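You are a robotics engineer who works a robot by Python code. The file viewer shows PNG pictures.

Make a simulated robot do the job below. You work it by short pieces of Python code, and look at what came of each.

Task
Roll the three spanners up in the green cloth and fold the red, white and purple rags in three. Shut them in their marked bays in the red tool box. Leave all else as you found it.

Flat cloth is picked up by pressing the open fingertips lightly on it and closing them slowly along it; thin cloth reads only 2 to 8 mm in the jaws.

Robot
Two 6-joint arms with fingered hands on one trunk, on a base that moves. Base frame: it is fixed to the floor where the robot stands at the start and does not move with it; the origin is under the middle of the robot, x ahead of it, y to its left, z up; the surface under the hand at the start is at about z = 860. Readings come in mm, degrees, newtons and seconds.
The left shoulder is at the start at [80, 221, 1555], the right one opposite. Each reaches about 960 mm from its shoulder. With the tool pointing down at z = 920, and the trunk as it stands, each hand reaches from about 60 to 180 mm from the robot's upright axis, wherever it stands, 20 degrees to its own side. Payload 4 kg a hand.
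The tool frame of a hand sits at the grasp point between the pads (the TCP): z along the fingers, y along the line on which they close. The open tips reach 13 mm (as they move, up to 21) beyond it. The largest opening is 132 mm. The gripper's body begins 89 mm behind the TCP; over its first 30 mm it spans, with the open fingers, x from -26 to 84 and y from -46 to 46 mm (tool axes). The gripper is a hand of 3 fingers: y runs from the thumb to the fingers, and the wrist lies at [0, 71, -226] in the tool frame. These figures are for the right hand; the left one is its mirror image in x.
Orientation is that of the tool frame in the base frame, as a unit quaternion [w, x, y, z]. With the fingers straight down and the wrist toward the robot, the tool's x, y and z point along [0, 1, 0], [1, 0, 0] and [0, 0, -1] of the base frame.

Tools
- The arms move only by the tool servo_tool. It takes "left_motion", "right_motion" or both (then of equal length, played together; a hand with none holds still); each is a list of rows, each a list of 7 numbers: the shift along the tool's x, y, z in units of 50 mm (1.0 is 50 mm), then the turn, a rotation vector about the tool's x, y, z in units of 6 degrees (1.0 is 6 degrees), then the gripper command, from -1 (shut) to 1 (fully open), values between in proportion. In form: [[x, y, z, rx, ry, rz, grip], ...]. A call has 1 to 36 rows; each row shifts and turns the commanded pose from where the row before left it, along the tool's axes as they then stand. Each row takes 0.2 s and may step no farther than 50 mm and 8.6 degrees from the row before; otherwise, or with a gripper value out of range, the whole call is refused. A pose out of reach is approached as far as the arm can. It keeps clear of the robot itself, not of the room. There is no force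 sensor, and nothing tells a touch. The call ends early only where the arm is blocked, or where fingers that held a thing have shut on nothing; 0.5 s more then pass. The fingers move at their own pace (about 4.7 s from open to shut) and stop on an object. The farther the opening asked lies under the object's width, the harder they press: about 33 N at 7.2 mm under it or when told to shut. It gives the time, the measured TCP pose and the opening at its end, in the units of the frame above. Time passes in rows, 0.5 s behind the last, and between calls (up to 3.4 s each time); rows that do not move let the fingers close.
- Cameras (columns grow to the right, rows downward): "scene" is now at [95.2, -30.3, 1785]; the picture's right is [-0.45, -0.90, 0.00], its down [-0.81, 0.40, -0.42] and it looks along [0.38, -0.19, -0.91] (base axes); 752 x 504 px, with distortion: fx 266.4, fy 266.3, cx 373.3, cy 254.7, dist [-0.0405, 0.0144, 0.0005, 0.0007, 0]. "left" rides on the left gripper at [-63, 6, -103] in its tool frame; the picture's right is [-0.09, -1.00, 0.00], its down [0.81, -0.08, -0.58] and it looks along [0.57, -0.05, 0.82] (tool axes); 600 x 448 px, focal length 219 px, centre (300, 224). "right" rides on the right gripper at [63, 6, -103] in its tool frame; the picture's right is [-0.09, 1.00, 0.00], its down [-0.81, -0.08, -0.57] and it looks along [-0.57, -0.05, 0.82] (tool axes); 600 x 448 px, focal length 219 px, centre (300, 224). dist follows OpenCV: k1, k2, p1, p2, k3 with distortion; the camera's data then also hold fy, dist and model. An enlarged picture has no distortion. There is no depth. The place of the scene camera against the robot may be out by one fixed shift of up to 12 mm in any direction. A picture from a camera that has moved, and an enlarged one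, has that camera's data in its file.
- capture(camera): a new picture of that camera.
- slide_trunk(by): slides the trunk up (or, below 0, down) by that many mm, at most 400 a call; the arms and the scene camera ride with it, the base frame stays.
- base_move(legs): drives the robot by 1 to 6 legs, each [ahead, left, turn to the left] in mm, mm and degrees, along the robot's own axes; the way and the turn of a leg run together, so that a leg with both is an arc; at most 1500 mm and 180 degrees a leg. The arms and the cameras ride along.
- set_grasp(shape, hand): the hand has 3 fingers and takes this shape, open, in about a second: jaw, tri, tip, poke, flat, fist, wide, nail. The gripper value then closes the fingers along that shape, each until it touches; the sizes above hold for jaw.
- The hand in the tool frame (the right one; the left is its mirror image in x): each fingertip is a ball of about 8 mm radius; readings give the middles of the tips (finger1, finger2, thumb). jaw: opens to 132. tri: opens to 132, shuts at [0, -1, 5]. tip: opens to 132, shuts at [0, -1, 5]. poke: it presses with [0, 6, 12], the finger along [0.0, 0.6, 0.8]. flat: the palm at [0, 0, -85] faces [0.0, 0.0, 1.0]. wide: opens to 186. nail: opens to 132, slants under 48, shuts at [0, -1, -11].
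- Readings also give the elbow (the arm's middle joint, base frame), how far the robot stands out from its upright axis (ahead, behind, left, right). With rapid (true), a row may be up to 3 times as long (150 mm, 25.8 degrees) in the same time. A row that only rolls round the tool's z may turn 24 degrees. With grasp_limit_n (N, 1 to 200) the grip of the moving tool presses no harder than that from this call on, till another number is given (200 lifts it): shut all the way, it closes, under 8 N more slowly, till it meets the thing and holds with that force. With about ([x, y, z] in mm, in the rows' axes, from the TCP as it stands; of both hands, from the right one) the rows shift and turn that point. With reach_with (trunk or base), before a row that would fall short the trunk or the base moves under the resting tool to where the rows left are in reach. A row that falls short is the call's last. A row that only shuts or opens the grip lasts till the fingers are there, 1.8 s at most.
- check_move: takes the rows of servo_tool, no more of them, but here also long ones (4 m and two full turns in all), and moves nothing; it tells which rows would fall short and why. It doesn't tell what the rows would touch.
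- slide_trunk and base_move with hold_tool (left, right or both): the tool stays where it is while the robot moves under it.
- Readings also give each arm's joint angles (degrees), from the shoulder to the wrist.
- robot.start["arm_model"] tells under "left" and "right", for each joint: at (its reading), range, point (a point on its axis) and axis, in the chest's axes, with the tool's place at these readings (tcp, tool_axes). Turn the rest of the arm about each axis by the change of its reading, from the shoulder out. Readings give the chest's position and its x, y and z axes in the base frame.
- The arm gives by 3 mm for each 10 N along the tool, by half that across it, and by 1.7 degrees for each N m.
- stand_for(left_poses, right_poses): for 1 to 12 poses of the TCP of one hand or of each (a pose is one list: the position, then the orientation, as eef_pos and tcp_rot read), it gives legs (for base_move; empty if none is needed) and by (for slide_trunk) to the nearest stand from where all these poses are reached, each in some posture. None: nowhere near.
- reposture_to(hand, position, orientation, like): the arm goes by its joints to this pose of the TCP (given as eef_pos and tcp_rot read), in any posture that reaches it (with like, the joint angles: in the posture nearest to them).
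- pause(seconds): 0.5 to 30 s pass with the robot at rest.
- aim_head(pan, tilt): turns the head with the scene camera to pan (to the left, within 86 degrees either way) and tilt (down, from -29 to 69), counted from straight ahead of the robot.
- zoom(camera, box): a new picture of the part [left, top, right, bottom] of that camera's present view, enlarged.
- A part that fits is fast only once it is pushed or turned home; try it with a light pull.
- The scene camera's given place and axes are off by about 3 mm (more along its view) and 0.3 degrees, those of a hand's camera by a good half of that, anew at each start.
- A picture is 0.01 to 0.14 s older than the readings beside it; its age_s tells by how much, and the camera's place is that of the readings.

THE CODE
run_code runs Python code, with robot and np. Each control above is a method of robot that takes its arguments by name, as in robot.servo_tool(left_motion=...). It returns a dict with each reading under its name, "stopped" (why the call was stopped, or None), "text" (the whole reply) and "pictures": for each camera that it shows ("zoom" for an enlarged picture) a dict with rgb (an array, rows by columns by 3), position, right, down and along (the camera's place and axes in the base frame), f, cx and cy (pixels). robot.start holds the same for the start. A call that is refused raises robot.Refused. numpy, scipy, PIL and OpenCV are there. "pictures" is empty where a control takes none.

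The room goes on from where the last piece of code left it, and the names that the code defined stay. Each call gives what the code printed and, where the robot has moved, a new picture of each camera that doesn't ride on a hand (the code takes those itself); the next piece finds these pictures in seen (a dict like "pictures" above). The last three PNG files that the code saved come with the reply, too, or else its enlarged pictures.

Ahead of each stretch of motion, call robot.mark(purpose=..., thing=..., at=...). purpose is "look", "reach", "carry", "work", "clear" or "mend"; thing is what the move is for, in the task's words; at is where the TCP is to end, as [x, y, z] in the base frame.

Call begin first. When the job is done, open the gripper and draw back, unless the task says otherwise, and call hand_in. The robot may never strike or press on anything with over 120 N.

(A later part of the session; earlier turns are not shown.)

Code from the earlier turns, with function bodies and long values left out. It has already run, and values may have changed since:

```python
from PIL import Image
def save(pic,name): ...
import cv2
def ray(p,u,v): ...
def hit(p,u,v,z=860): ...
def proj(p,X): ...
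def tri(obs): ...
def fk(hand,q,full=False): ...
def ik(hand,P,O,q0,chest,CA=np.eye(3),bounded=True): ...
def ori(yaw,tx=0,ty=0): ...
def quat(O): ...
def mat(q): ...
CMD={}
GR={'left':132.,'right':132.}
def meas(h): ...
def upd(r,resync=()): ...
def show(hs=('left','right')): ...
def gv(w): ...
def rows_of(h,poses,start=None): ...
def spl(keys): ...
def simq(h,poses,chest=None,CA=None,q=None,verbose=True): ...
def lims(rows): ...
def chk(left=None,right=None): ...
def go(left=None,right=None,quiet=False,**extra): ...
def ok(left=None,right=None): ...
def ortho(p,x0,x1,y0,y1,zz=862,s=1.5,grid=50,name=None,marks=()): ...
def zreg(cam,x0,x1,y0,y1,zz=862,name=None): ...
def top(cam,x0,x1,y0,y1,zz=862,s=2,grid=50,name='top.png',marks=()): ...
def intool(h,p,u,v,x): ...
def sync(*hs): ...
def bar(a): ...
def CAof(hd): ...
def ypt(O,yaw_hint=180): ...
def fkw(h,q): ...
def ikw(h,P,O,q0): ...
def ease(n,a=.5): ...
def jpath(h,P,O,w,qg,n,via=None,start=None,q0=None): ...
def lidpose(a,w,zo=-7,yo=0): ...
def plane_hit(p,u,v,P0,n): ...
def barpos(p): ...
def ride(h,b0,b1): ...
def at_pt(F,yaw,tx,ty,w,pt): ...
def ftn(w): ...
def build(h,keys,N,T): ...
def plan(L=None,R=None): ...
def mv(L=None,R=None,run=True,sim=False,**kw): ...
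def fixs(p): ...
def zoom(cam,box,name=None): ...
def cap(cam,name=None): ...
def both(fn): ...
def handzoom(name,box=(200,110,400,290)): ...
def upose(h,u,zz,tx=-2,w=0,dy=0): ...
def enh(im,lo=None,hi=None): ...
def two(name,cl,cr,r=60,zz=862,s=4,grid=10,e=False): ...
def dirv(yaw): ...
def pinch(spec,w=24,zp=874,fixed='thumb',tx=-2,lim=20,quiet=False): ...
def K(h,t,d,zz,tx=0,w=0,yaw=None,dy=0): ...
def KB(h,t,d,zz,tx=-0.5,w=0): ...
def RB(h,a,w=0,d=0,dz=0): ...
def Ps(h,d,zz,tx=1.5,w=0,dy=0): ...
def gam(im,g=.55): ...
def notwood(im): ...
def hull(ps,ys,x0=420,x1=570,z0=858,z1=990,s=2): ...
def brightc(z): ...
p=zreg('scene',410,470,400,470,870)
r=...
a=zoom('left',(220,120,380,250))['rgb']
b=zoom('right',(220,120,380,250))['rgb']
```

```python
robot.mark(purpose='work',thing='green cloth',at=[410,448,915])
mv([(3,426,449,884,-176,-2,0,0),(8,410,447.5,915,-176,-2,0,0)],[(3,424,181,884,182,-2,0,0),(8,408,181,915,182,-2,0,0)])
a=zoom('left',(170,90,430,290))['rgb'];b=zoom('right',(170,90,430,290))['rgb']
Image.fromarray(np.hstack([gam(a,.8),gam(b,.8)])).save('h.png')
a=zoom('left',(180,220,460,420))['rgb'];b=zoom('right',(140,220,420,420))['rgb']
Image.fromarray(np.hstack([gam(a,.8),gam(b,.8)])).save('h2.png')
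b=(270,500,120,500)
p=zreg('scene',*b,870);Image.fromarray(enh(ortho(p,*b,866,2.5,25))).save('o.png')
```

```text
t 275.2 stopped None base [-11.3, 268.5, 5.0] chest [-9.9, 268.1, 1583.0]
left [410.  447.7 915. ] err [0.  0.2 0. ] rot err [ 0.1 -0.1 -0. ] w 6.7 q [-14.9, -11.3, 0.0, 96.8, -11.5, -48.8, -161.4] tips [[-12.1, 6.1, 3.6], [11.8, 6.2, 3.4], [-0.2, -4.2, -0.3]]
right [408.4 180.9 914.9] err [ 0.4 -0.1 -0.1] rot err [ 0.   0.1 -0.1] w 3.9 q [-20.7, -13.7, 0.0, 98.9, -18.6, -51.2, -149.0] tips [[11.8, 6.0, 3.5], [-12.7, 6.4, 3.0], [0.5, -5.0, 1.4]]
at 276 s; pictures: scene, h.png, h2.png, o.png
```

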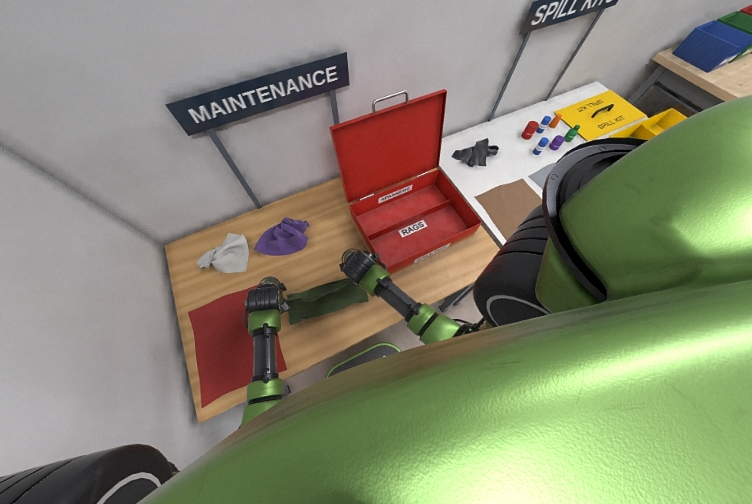

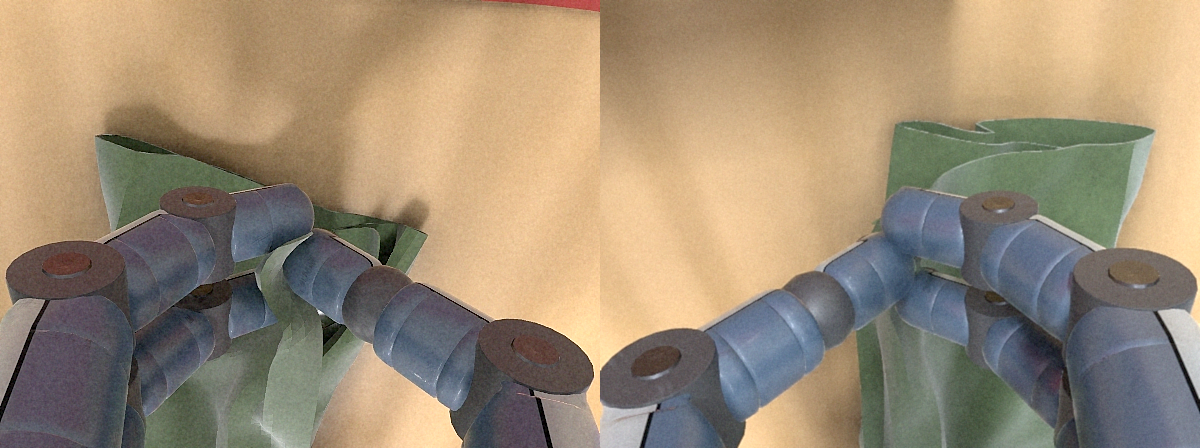

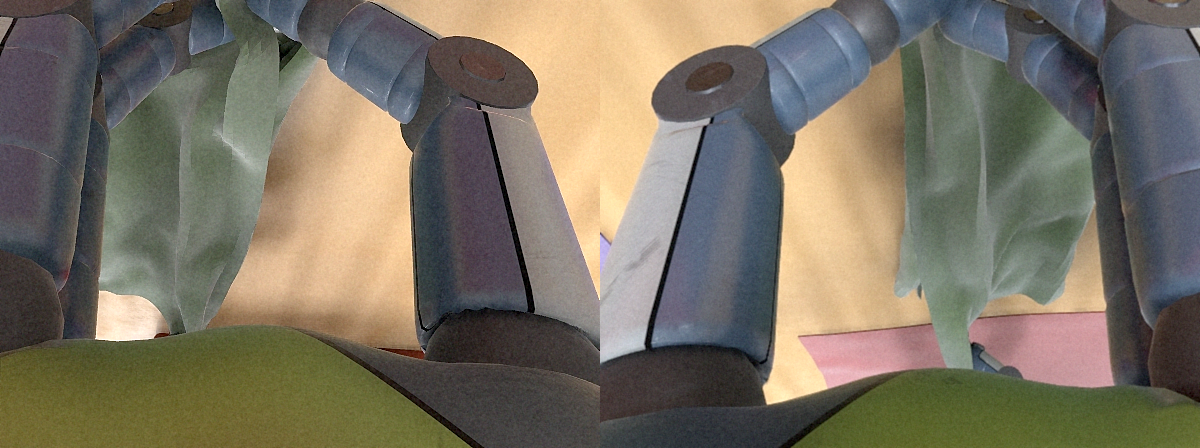

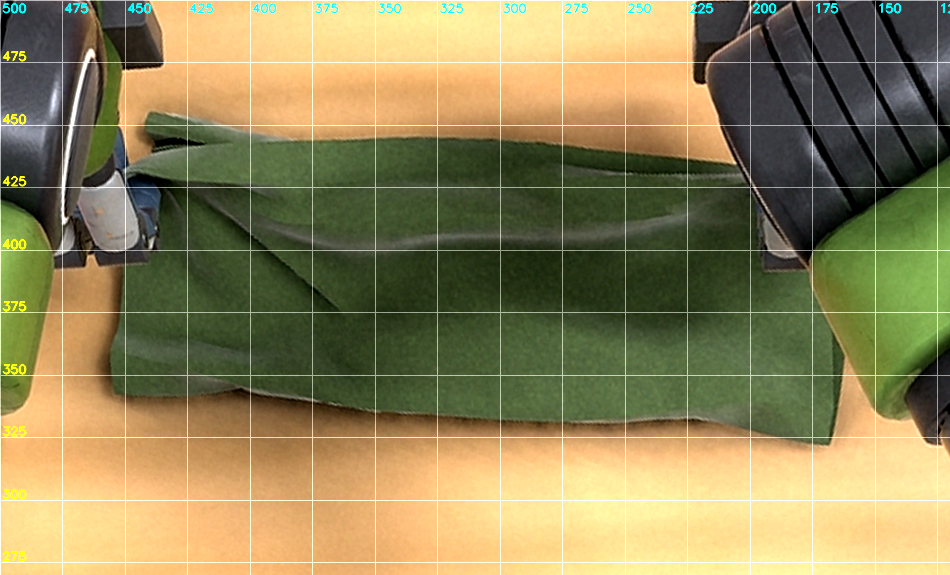

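```python
a=zoom('left',(280,170,380,260))['rgb'];b=zoom('left',(270,210,360,300))['rgb']
Image.fromarray(np.hstack([gam(a,.5),gam(b,.5)])).save('h.png')
a=zoom('right',(250,320,350,400))['rgb'];p=zreg('scene',400,460,390,460,885)
Image.fromarray(np.hstack([gam(a,.6),cv2.resize(gam(p['rgb'],.6),(668,448))])).save('h2.png')
```

```text
at 280 s; pictures: h.png, h2.png
```

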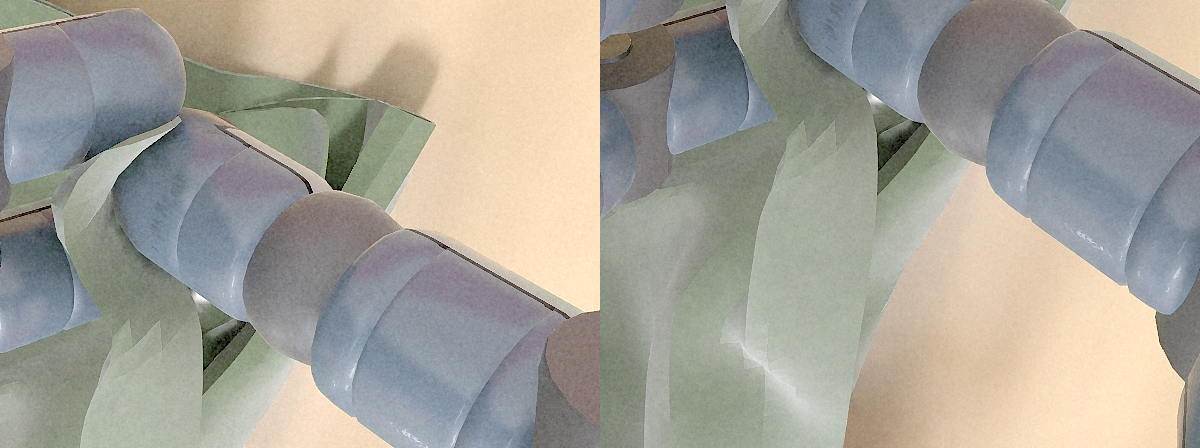

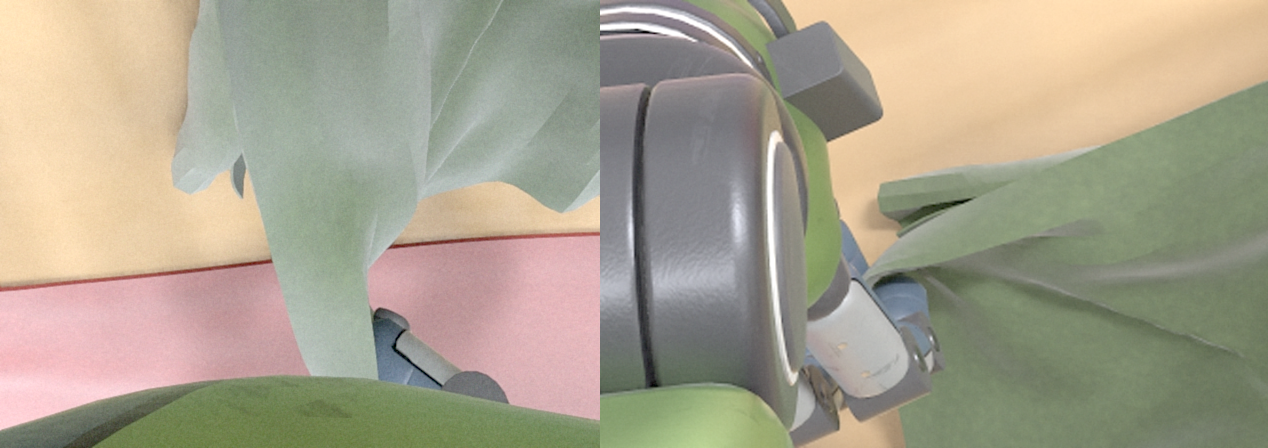

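```python
robot.mark(purpose='work',thing='green cloth',at=[345,446,945])
mv([(4,385,447,930,-176,-2,0,0),(10,345,446,945,-176,-2,0,0)],[(4,383,181,930,182,-2,0,0),(10,343,180,945,182,-2,0,0)])
def look3(b=(270,500,120,500),bl=(200,100,520,340),br=(80,100,400,340)):
    a=zoom('left',bl)['rgb'];c=zoom('right',br)['rgb']
    Image.fromarray(np.hstack([gam(a,.7),gam(c,.7)])).save('h.png')
    p=zreg('scene',*b,870);Image.fromarray(enh(ortho(p,*b,866,2.5,25))).save('o.png')
look3()
```

```text
t 282.4 stopped None base [-11.3, 268.5, 5.0] chest [-10.6, 268.1, 1583.0]
left [344.8 446.2 945.3] err [-0.2  0.2  0.3] rot err [ 0.1 -0.1 -0. ] w 5.6 q [-18.0, -21.6, 0.0, 110.1, -13.3, -52.4, -158.3] tips [[-11.0, 5.2, 2.4], [11.8, 6.2, 3.4], [-0.2, -4.2, -0.3]]
right [343.  180.3 945.3] err [0.  0.3 0.3] rot err [ 0.   0.1 -0.1] w 3.9 q [-27.7, -23.1, 0.0, 111.1, -22.2, -56.2, -142.1] tips [[11.8, 6.0, 3.5], [-12.7, 6.4, 3.0], [0.5, -5.0, 1.4]]
at 283 s; pictures: scene, h.png, o.png
```

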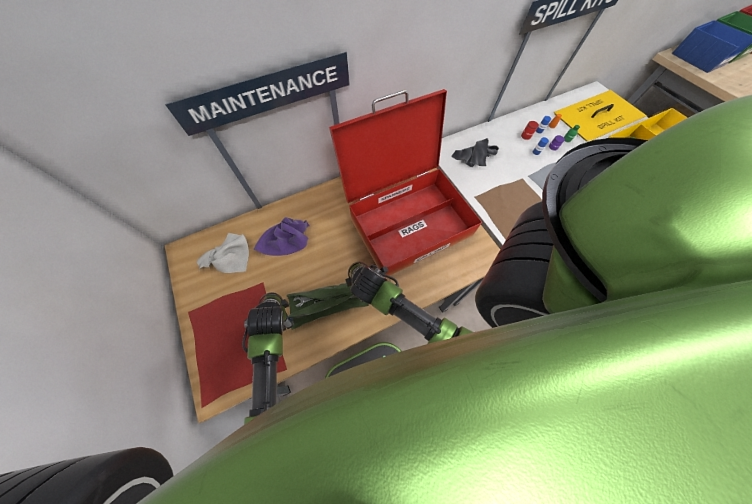

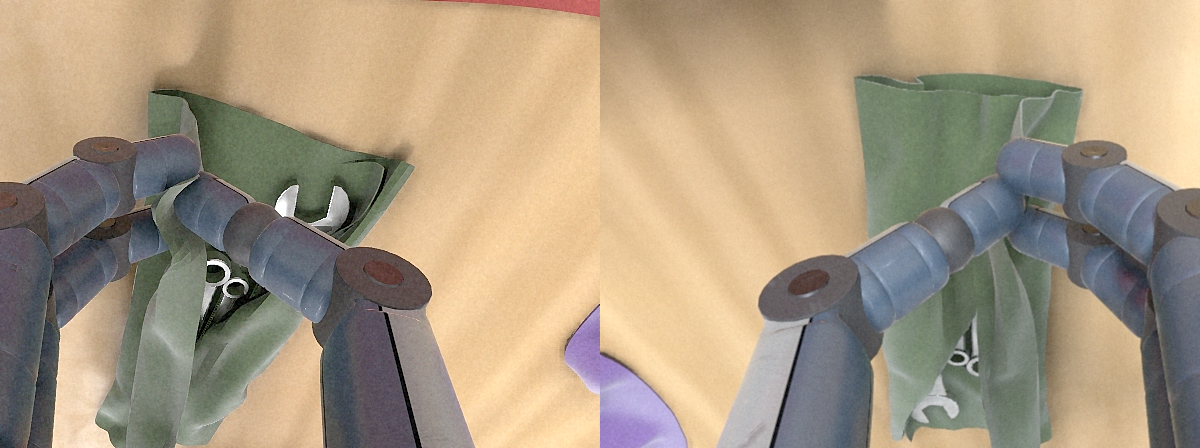

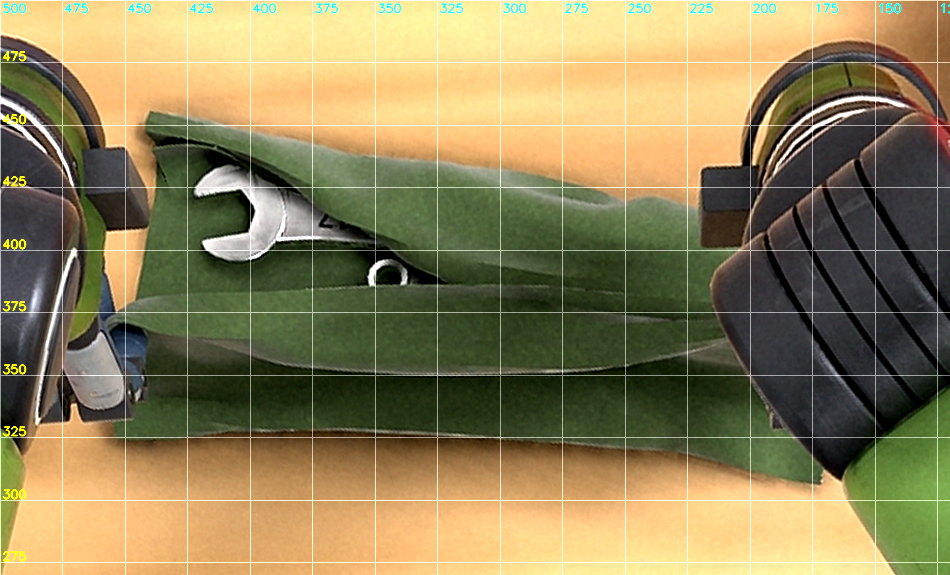

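```python
robot.mark(purpose='work',thing='green cloth',at=[268,445,935])
mv([(4,308,445.5,946,-176,-2,0,0),(9,268,445,935,-176,-2,0,0)],[(4,304,179.5,946,182,-2,0,0),(9,262,179,935,182,-2,0,0)])
look3(b=(270,480,130,480),bl=(300,80,600,400),br=(0,80,300,400))
p=zreg('scene',330,460,160,460,866);Image.fromarray(gam(p['rgb'],.6)).save('z.png')
```

```text
t 285.9 stopped None base [-11.3, 268.5, 5.0] chest [-11.3, 267.9, 1583.0]
left [267.4 445.1 934.2] err [-0.6  0.1 -0.8] rot err [ 0.1 -0.1 -0. ] w 5.6 q [-24.4, -32.4, 0.0, 114.6, -19.3, -48.1, -148.1] tips [[-11.0, 5.2, 2.4], [11.8, 6.2, 3.4], [-0.2, -4.2, -0.3]]
right [261.8 179.1 935.4] err [-0.2  0.1  0.4] rot err [ 0.   0.1 -0.1] w 3.9 q [-42.6, -32.3, 0.0, 114.8, -31.2, -58.0, -123.4] tips [[11.8, 6.0, 3.5], [-12.7, 6.4, 3.0], [0.5, -5.0, 1.4]]
at 287 s; pictures: scene, h.png, o.png, z.png
```

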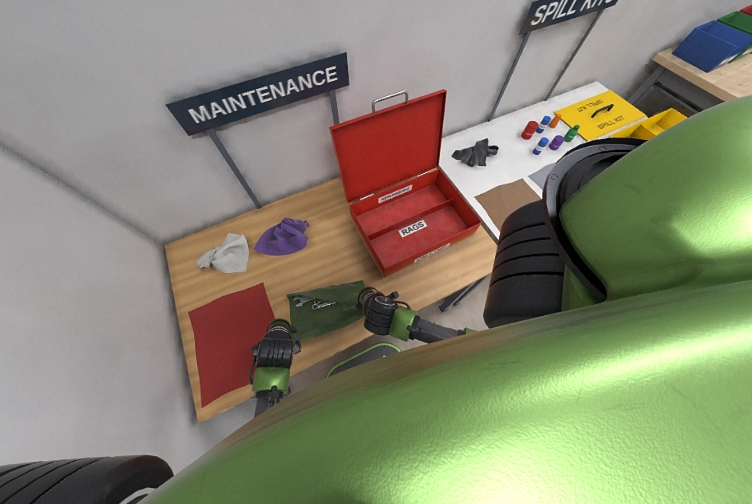

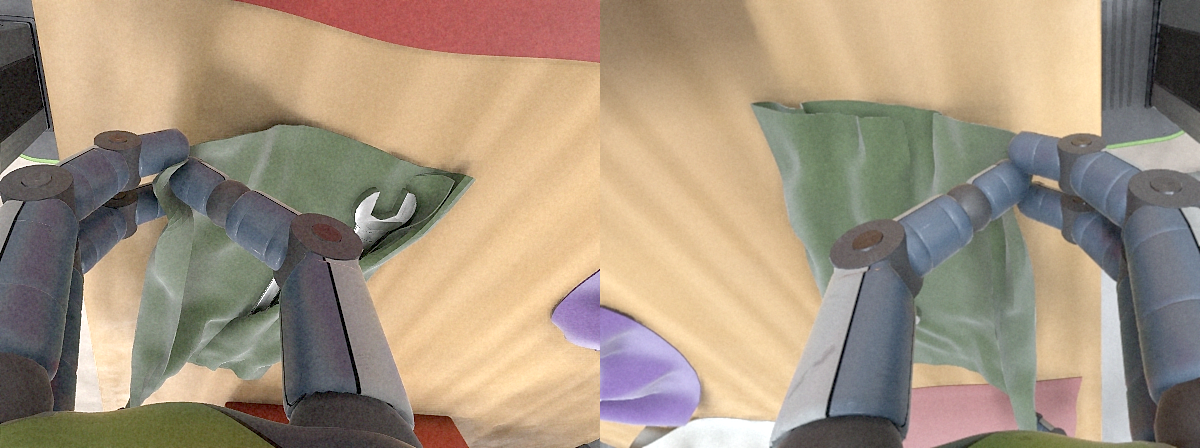

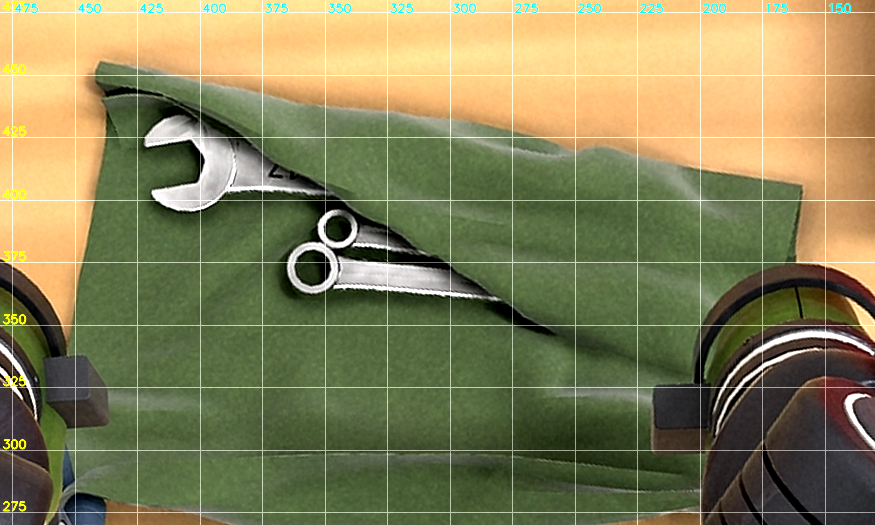

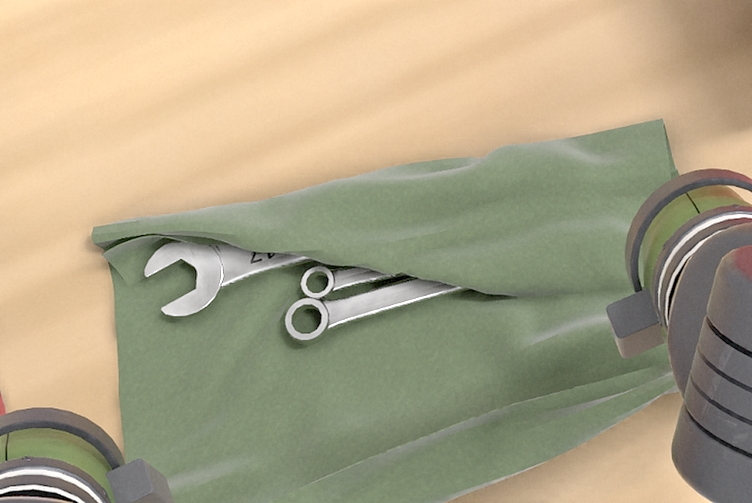

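```python
robot.mark(purpose='work',thing='green cloth',at=[345,446,1030])
mv([(5,295,445,975,-176,-2,0,0),(14,345,446,1030,-176,-2,0,0)],[(5,290,179,975,182,-2,0,0),(14,340,180,1030,182,-2,0,0)])
look3(b=(300,510,130,480),bl=(270,100,470,330),br=(130,100,330,330))
b=(330,500,130,480)
ps={c:zreg(c,*b,866) for c in('left','right')}
Image.fromarray(np.vstack([gam(ortho(ps[c],*b,866,2.5,25),.7) for c in ps])).save('o2.png')
```

```text
t 290.7 stopped None base [-11.3, 268.5, 5.0] chest [-10.4, 268.0, 1583.0]
left [ 344.3  446.3 1029.6] err [-0.7  0.3 -0.4] rot err [ 0.1 -0.1 -0. ] w 5.6 q [-18.0, -21.9, 0.0, 124.3, -11.5, -66.1, -161.8] tips [[-11.0, 5.2, 2.4], [11.8, 6.2, 3.4], [-0.2, -4.2, -0.3]]
right [ 339.9  179.9 1030.2] err [-0.1 -0.1  0.2] rot err [ 0.   0.1 -0.1] w 3.7 q [-28.0, -23.8, 0.0, 125.8, -19.8, -69.4, -147.4] tips [[11.8, 6.0, 3.5], [-12.7, 6.4, 3.0], [0.5, -5.0, 1.4]]
at 292 s; pictures: scene, h.png, o.png, o2.png
```

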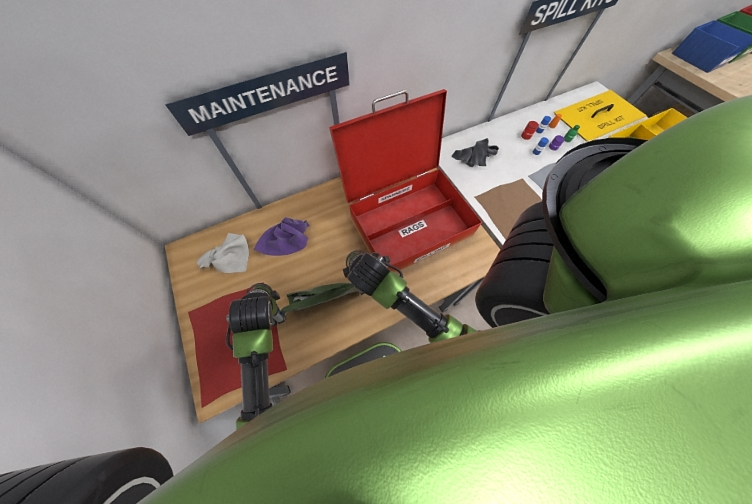

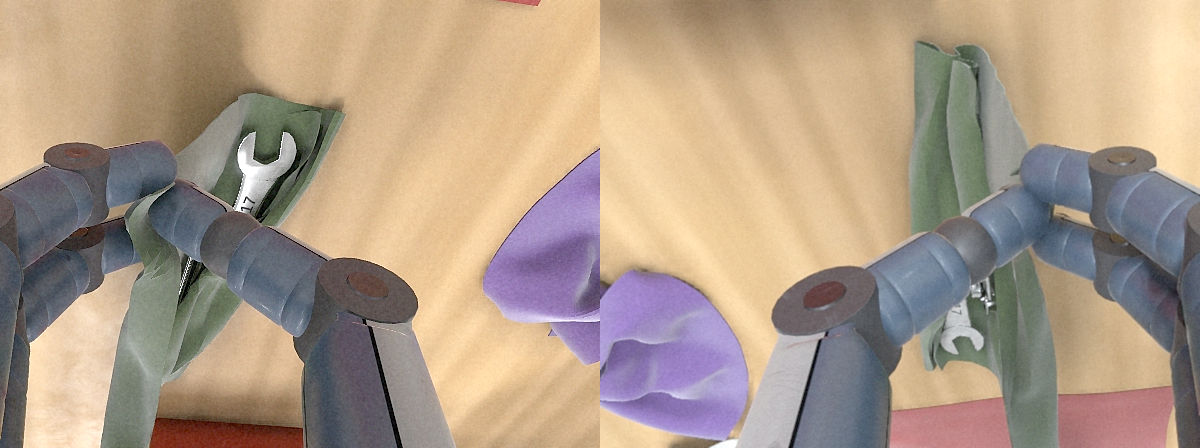

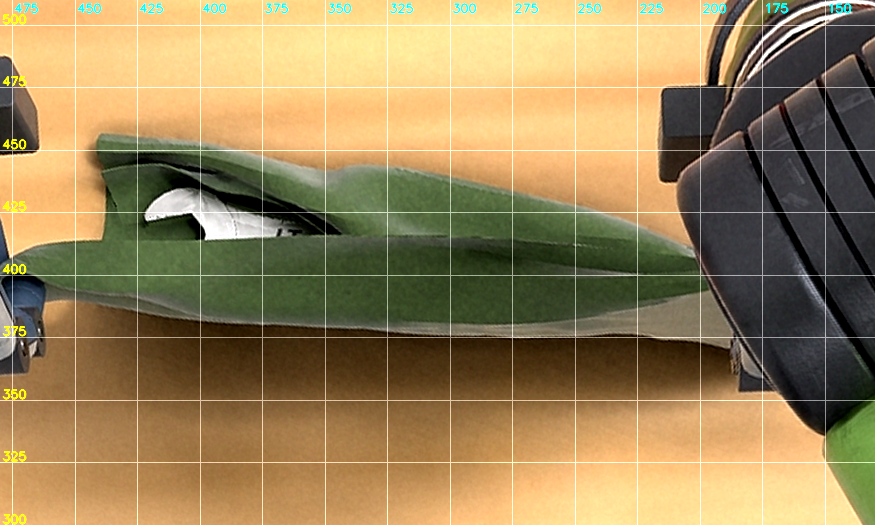

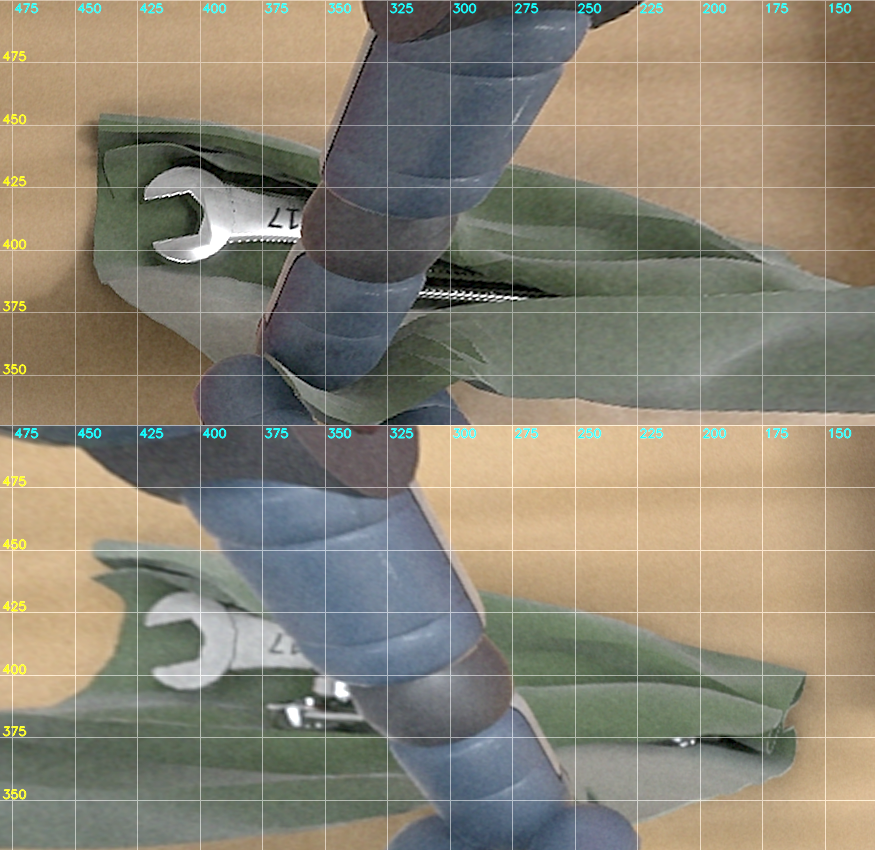

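```python
robot.mark(purpose='work',thing='green cloth',at=[360,446,1068])
mv([(9,360,446,1068,-176,-2,0,0)],[(9,356,180,1068,182,-2,0,0)])
def look4(b=(340,510,130,480),bl=(280,90,420,260),br=(200,90,340,260)):
    a=zoom('left',bl)['rgb'];c=zoom('right',br)['rgb']
    Image.fromarray(np.hstack([gam(a,.7),gam(c,.7)])).save('h.png')
    ps={c:zreg(c,*b,866) for c in('scene','left','right')}
    Image.fromarray(np.vstack([gam(ortho(ps[c],*b,866,2.5,25),.7) for c in ps])).save('o2.png')
look4()
```

```text
t 293.8 stopped None base [-11.3, 268.5, 5.0] chest [-9.9, 268.1, 1583.0]
left [ 359.3  446.5 1067. ] err [-0.7  0.5 -1. ] rot err [ 0.1 -0.1 -0. ] w 5.6 q [-17.2, -18.5, 0.0, 128.2, -10.5, -73.0, -164.1] tips [[-11.0, 5.2, 2.4], [12.2, 6.9, 3.2], [-0.2, -4.2, -0.3]]
right [ 356.   180.  1067.6] err [ 0.   0.  -0.4] rot err [ 0.   0.1 -0.1] w 3.7 q [-26.0, -20.5, 0.0, 129.9, -17.9, -75.8, -151.9] tips [[11.8, 6.0, 3.5], [-12.7, 6.4, 3.0], [0.5, -5.0, 1.4]]
at 294 s; pictures: scene, h.png, o2.png
```

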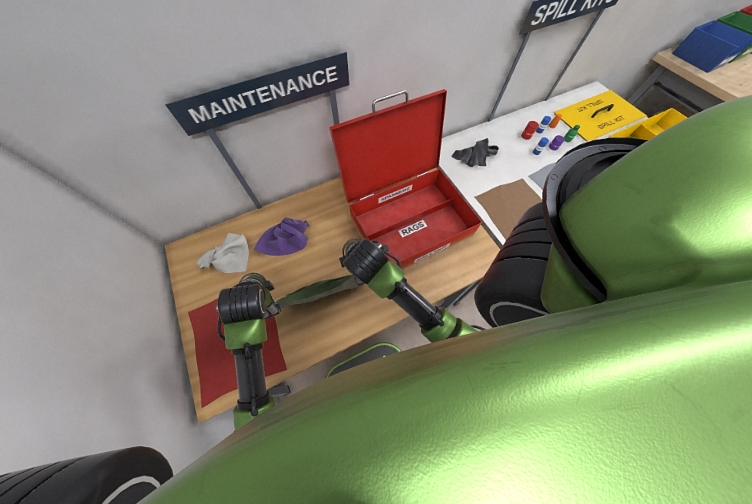

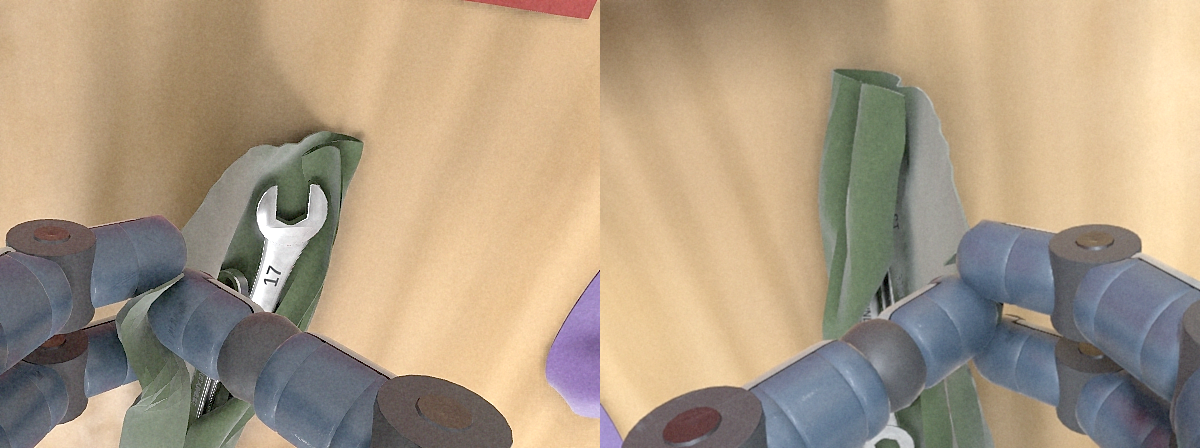

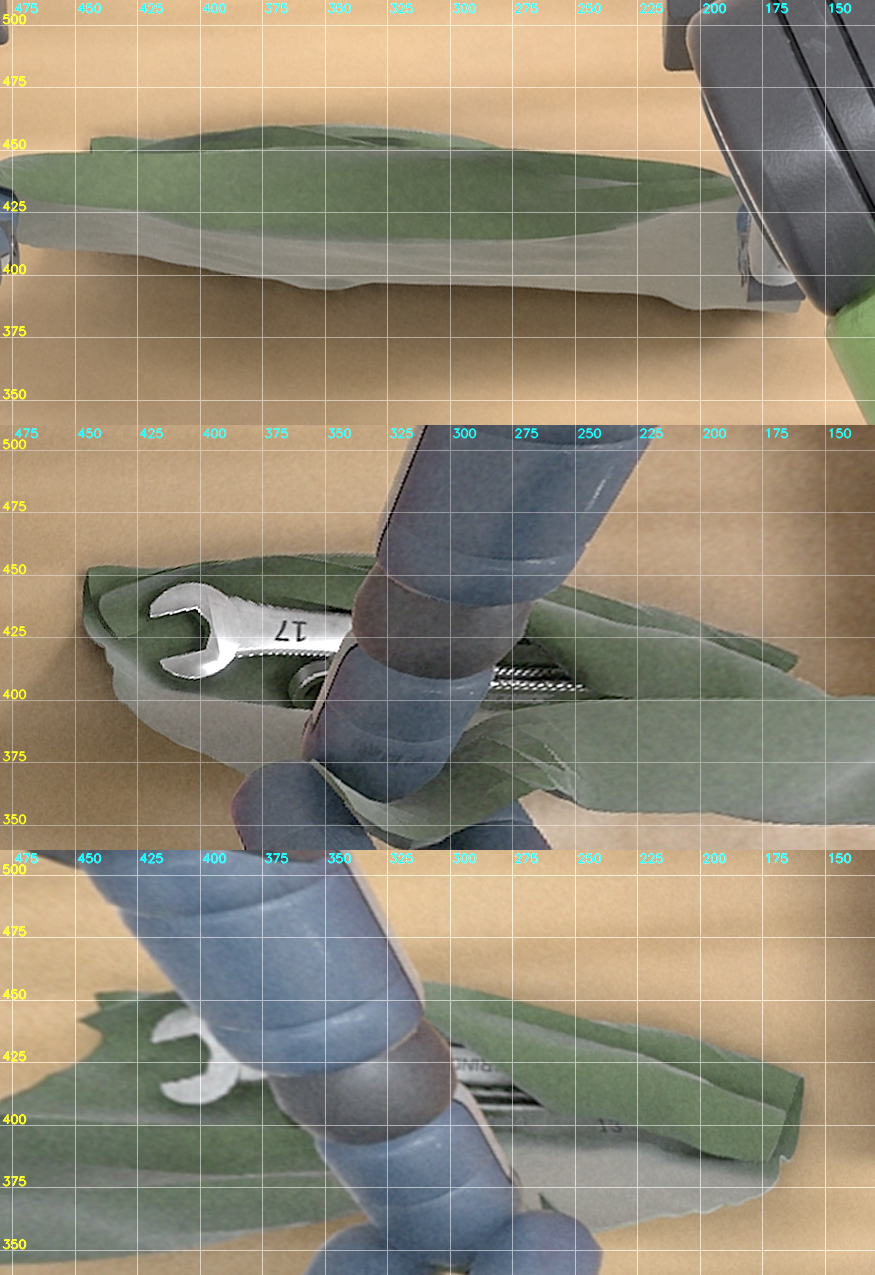

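```python
robot.mark(purpose='work',thing='green cloth',at=[250,453,886])
L=[(5,320,449,1020,-177,-2,0,0),(11,272,452,940,-180,-2,0,0),(16,250,453,886,-182,-2,0,0),(17,250,453,886,-182,-2,0,0)]
R=[(5,308,183,1020,180,-2,0,0),(11,252,186.5,940,178,-2,0,0),(16,227,188,886,176,-2,0,0),(17,227,188,886,176,-2,0,0)]
if mv(L,R,run=False,sim=True): mv(L,R)
look3(b=(190,480,130,490),bl=(200,60,600,360),br=(0,60,400,360))
```

```text
left max err 0.0 max dq 3 qmin [ -20.8  -32.7    0.   106.2  -14.1  -71.7 -163.8] qmax [ -17.2  -19.3    0.   127.4  -10.4  -37.3 -157.7]
right max err 0.0 max dq 4 qmin [ -54.8  -31.9    0.   105.4  -38.7  -74.4 -150.1] qmax [ -26.8  -21.7    0.   129.1  -18.7  -61.8 -101.1]
ok 17
t 299.0 stopped None base [-11.3, 268.5, 5.0] chest [-11.3, 267.9, 1583.0]
left [250.  453.  885.9] err [ 0.   0.  -0.1] rot err [ 0.2 -0.1  0.1] w 5.5 q [-21.4, -33.1, 0.0, 106.4, -15.0, -37.1, -156.7] tips [[-11.0, 5.2, 2.4], [12.2, 6.9, 3.2], [-0.2, -4.2, -0.3]]
right [226.1 187.6 886.9] err [-0.9 -0.4  0.9] rot err [ 0.  -0.1  0.1] w 3.7 q [-56.2, -31.3, 0.0, 105.8, -39.2, -62.6, -100.0] tips [[11.8, 6.0, 3.5], [-12.7, 6.4, 3.0], [0.5, -5.0, 1.4]]
at 299 s; pictures: scene, h.png, o.png
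```

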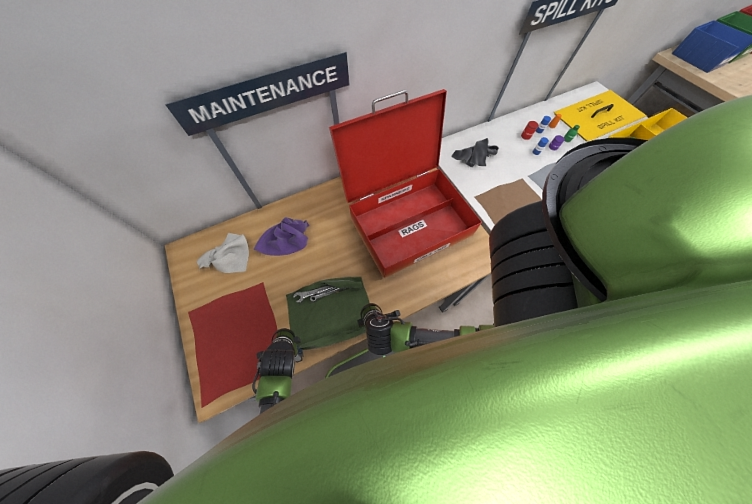

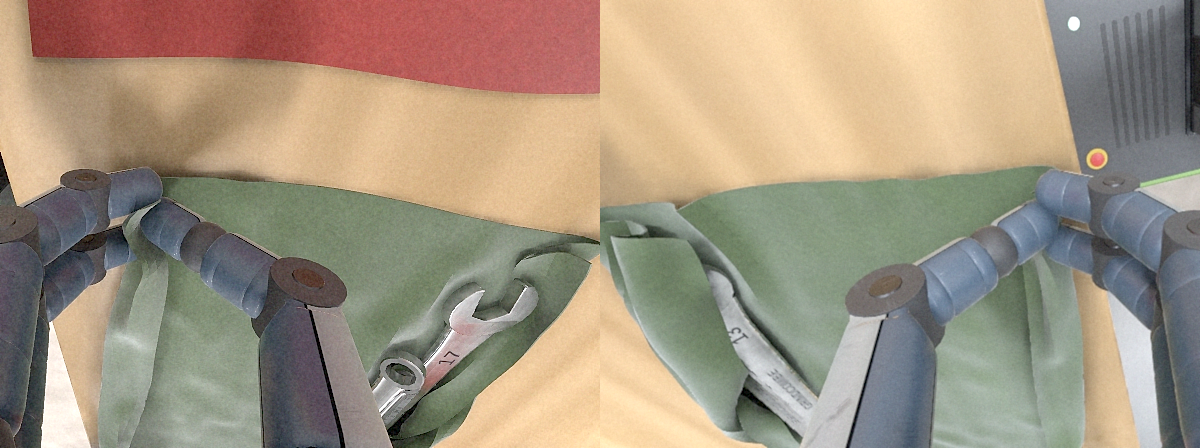

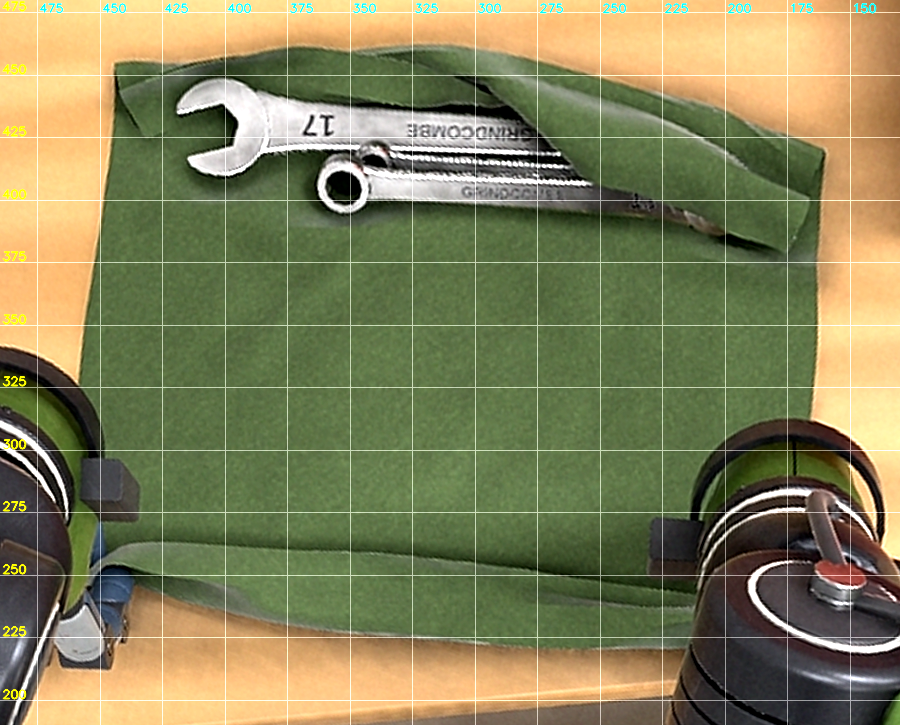

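```python
robot.mark(purpose='reach',thing='green cloth',at=[452,440,905])
L=[(3,249,453,887,-182,-2,0,16),(4,248,453,890,-182,-2,0,22),(7,254,453,925,-182,-2,0,24),(13,400,444,935,-183,-2,0,26),(17,450,440,905,-184,-2,0,26)]
R=[(3,226,188,887,176,-2,0,16),(4,225,188,890,176,-2,0,22),(7,231,188,925,176,-2,0,24),(13,370,181,935,174,-2,0,26),(17,412,177,905,172,-2,0,26)]
if mv(L,R,run=False,sim=True): mv(L,R)
a=zoom('left',(220,120,380,280))['rgb'];b=zoom('right',(220,120,380,280))['rgb']
Image.fromarray(np.hstack([gam(a,.6),gam(b,.6)])).save('h.png')
two('t.png',(440,425),(405,190),r=45,zz=866,s=6.5,grid=10,e=True)
b=(190,480,130,490)
p=zreg('scene',*b,870);Image.fromarray(enh(ortho(p,*b,866,2.5,25))).save('o.png')
```

```text
left max err 1.4 max dq 5 qmin [ -20.9  -34.     0.    88.   -14.   -50.9 -173. ] qmax [ -13.7   -4.3    0.   113.6   -4.3  -37.3 -157.8]
right max err 0.0 max dq 7 qmin [ -55.2  -32.5    0.    95.2  -38.6  -65.7 -137.1] qmax [ -21.1  -11.7    0.   113.1  -24.7  -53.6 -101.2]
ok 17
t 303.7 stopped None base [-11.2, 268.5, 5.0] chest [-9.5, 268.1, 1583.0]
left [451.  438.6 904. ] err [ 1.  -1.4 -1. ] rot err [-0.1 -0.2  0.6] w 25.2 q [-13.9, -5.0, 0.0, 88.9, -4.8, -45.9, -172.4] tips [[-11.9, 20.6, 4.5], [12.0, 21.2, 5.4], [0.8, -22.1, 3.9]]
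right [411.6 176.4 905.7] err [-0.4 -0.6  0.7] rot err [-0.   0.2  0.1] w 24.1 q [-21.5, -12.5, 0.0, 96.3, -25.4, -54.0, -136.0] tips [[12.1, 20.7, 6.7], [-12.2, 21.2, 5.2], [0.2, -22.3, 3.8]]
at 304 s; pictures: scene, h.png, t.png, o.png
```

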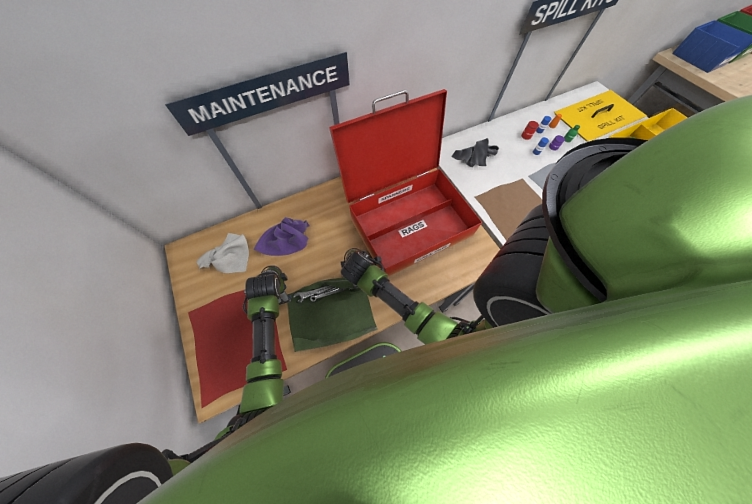

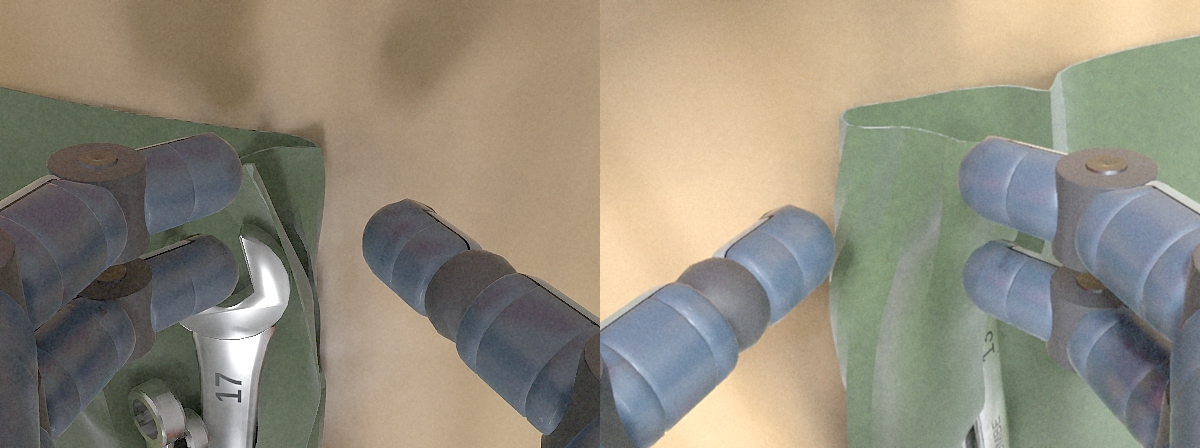

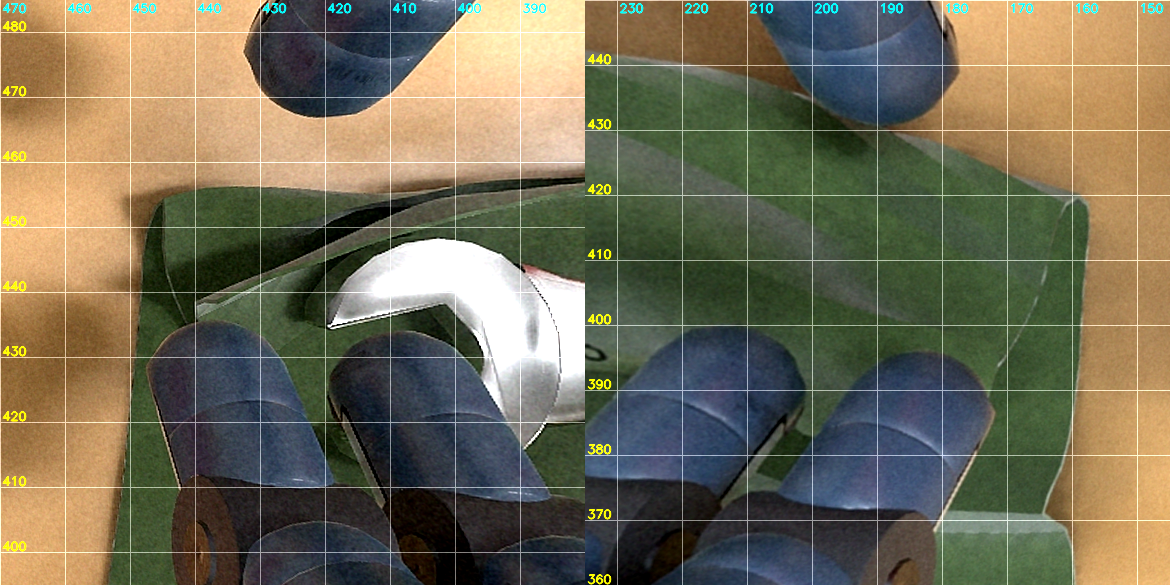

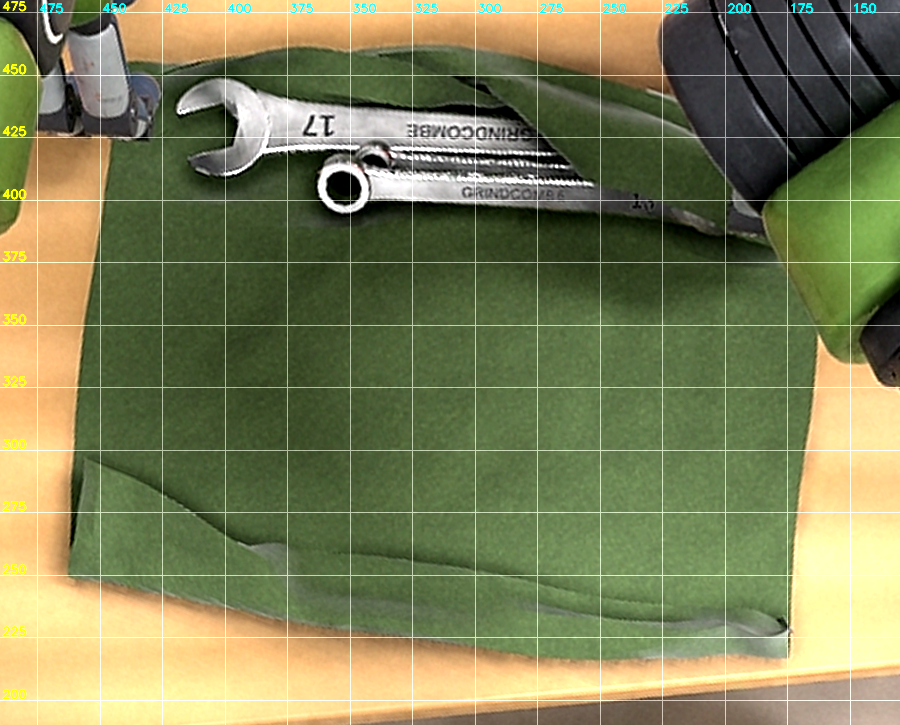

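```python
sync('left','right')
robot.mark(purpose='reach',thing='green cloth',at=[272,422,888])
L=[(2,440,438,915,-183,-2,0,26),(8,315,426,915,-185,-1,0,28),(12,272,422,888,-187,-1,0,28)]
R=[(2,402,178,915,172,-2,0,26),(8,288,201,915,175,-1,0,28),(12,246,208,888,176,-1,0,28)]
if mv(L,R,run=False,sim=True): mv(L,R)
a=zoom('left',(200,100,400,280))['rgb'];b=zoom('right',(200,100,400,280))['rgb']
Image.fromarray(np.hstack([gam(a,.6),gam(b,.6)])).save('h.png')
two('t.png',(265,425),(240,205),r=50,zz=864,s=6,grid=10,e=True)
```

```text
left max err 0.0 max dq 4 qmin [ -27.2  -29.2    0.    90.   -15.4  -48.  -172. ] qmax [ -14.    -5.1    0.   107.3   -4.9  -38.5 -155.9]
right max err 0.0 max dq 5 qmin [ -54.   -27.5    0.    97.2  -39.1  -62.5 -136.4] qmax [ -21.5  -12.6    0.   107.5  -25.1  -54.8 -102.6]
ok 12
t 306.7 stopped None base [-11.3, 268.5, 5.0] chest [-11.1, 268.0, 1583.0]
left [270.6 425.9 889.2] err [-1.4  3.9  1.2] rot err [ 0.3 -0.  -0.4] w 26.9 q [-26.5, -30.0, 0.0, 105.4, -14.6, -38.2, -157.5] tips [[-12.1, 22.1, 4.6], [11.8, 21.6, 5.6], [0.2, -22.9, 3.8]]
right [245.8 208.3 887.1] err [-0.2  0.3 -0.9] rot err [-0.  -0.2 -0.2] w 25.7 q [-55.3, -27.6, 0.0, 103.6, -39.8, -63.2, -101.1] tips [[12.6, 22.1, 5.5], [-12.7, 21.6, 4.7], [0.2, -23.3, 5.0]]
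at 307 s; pictures: scene, h.png, t.png
```

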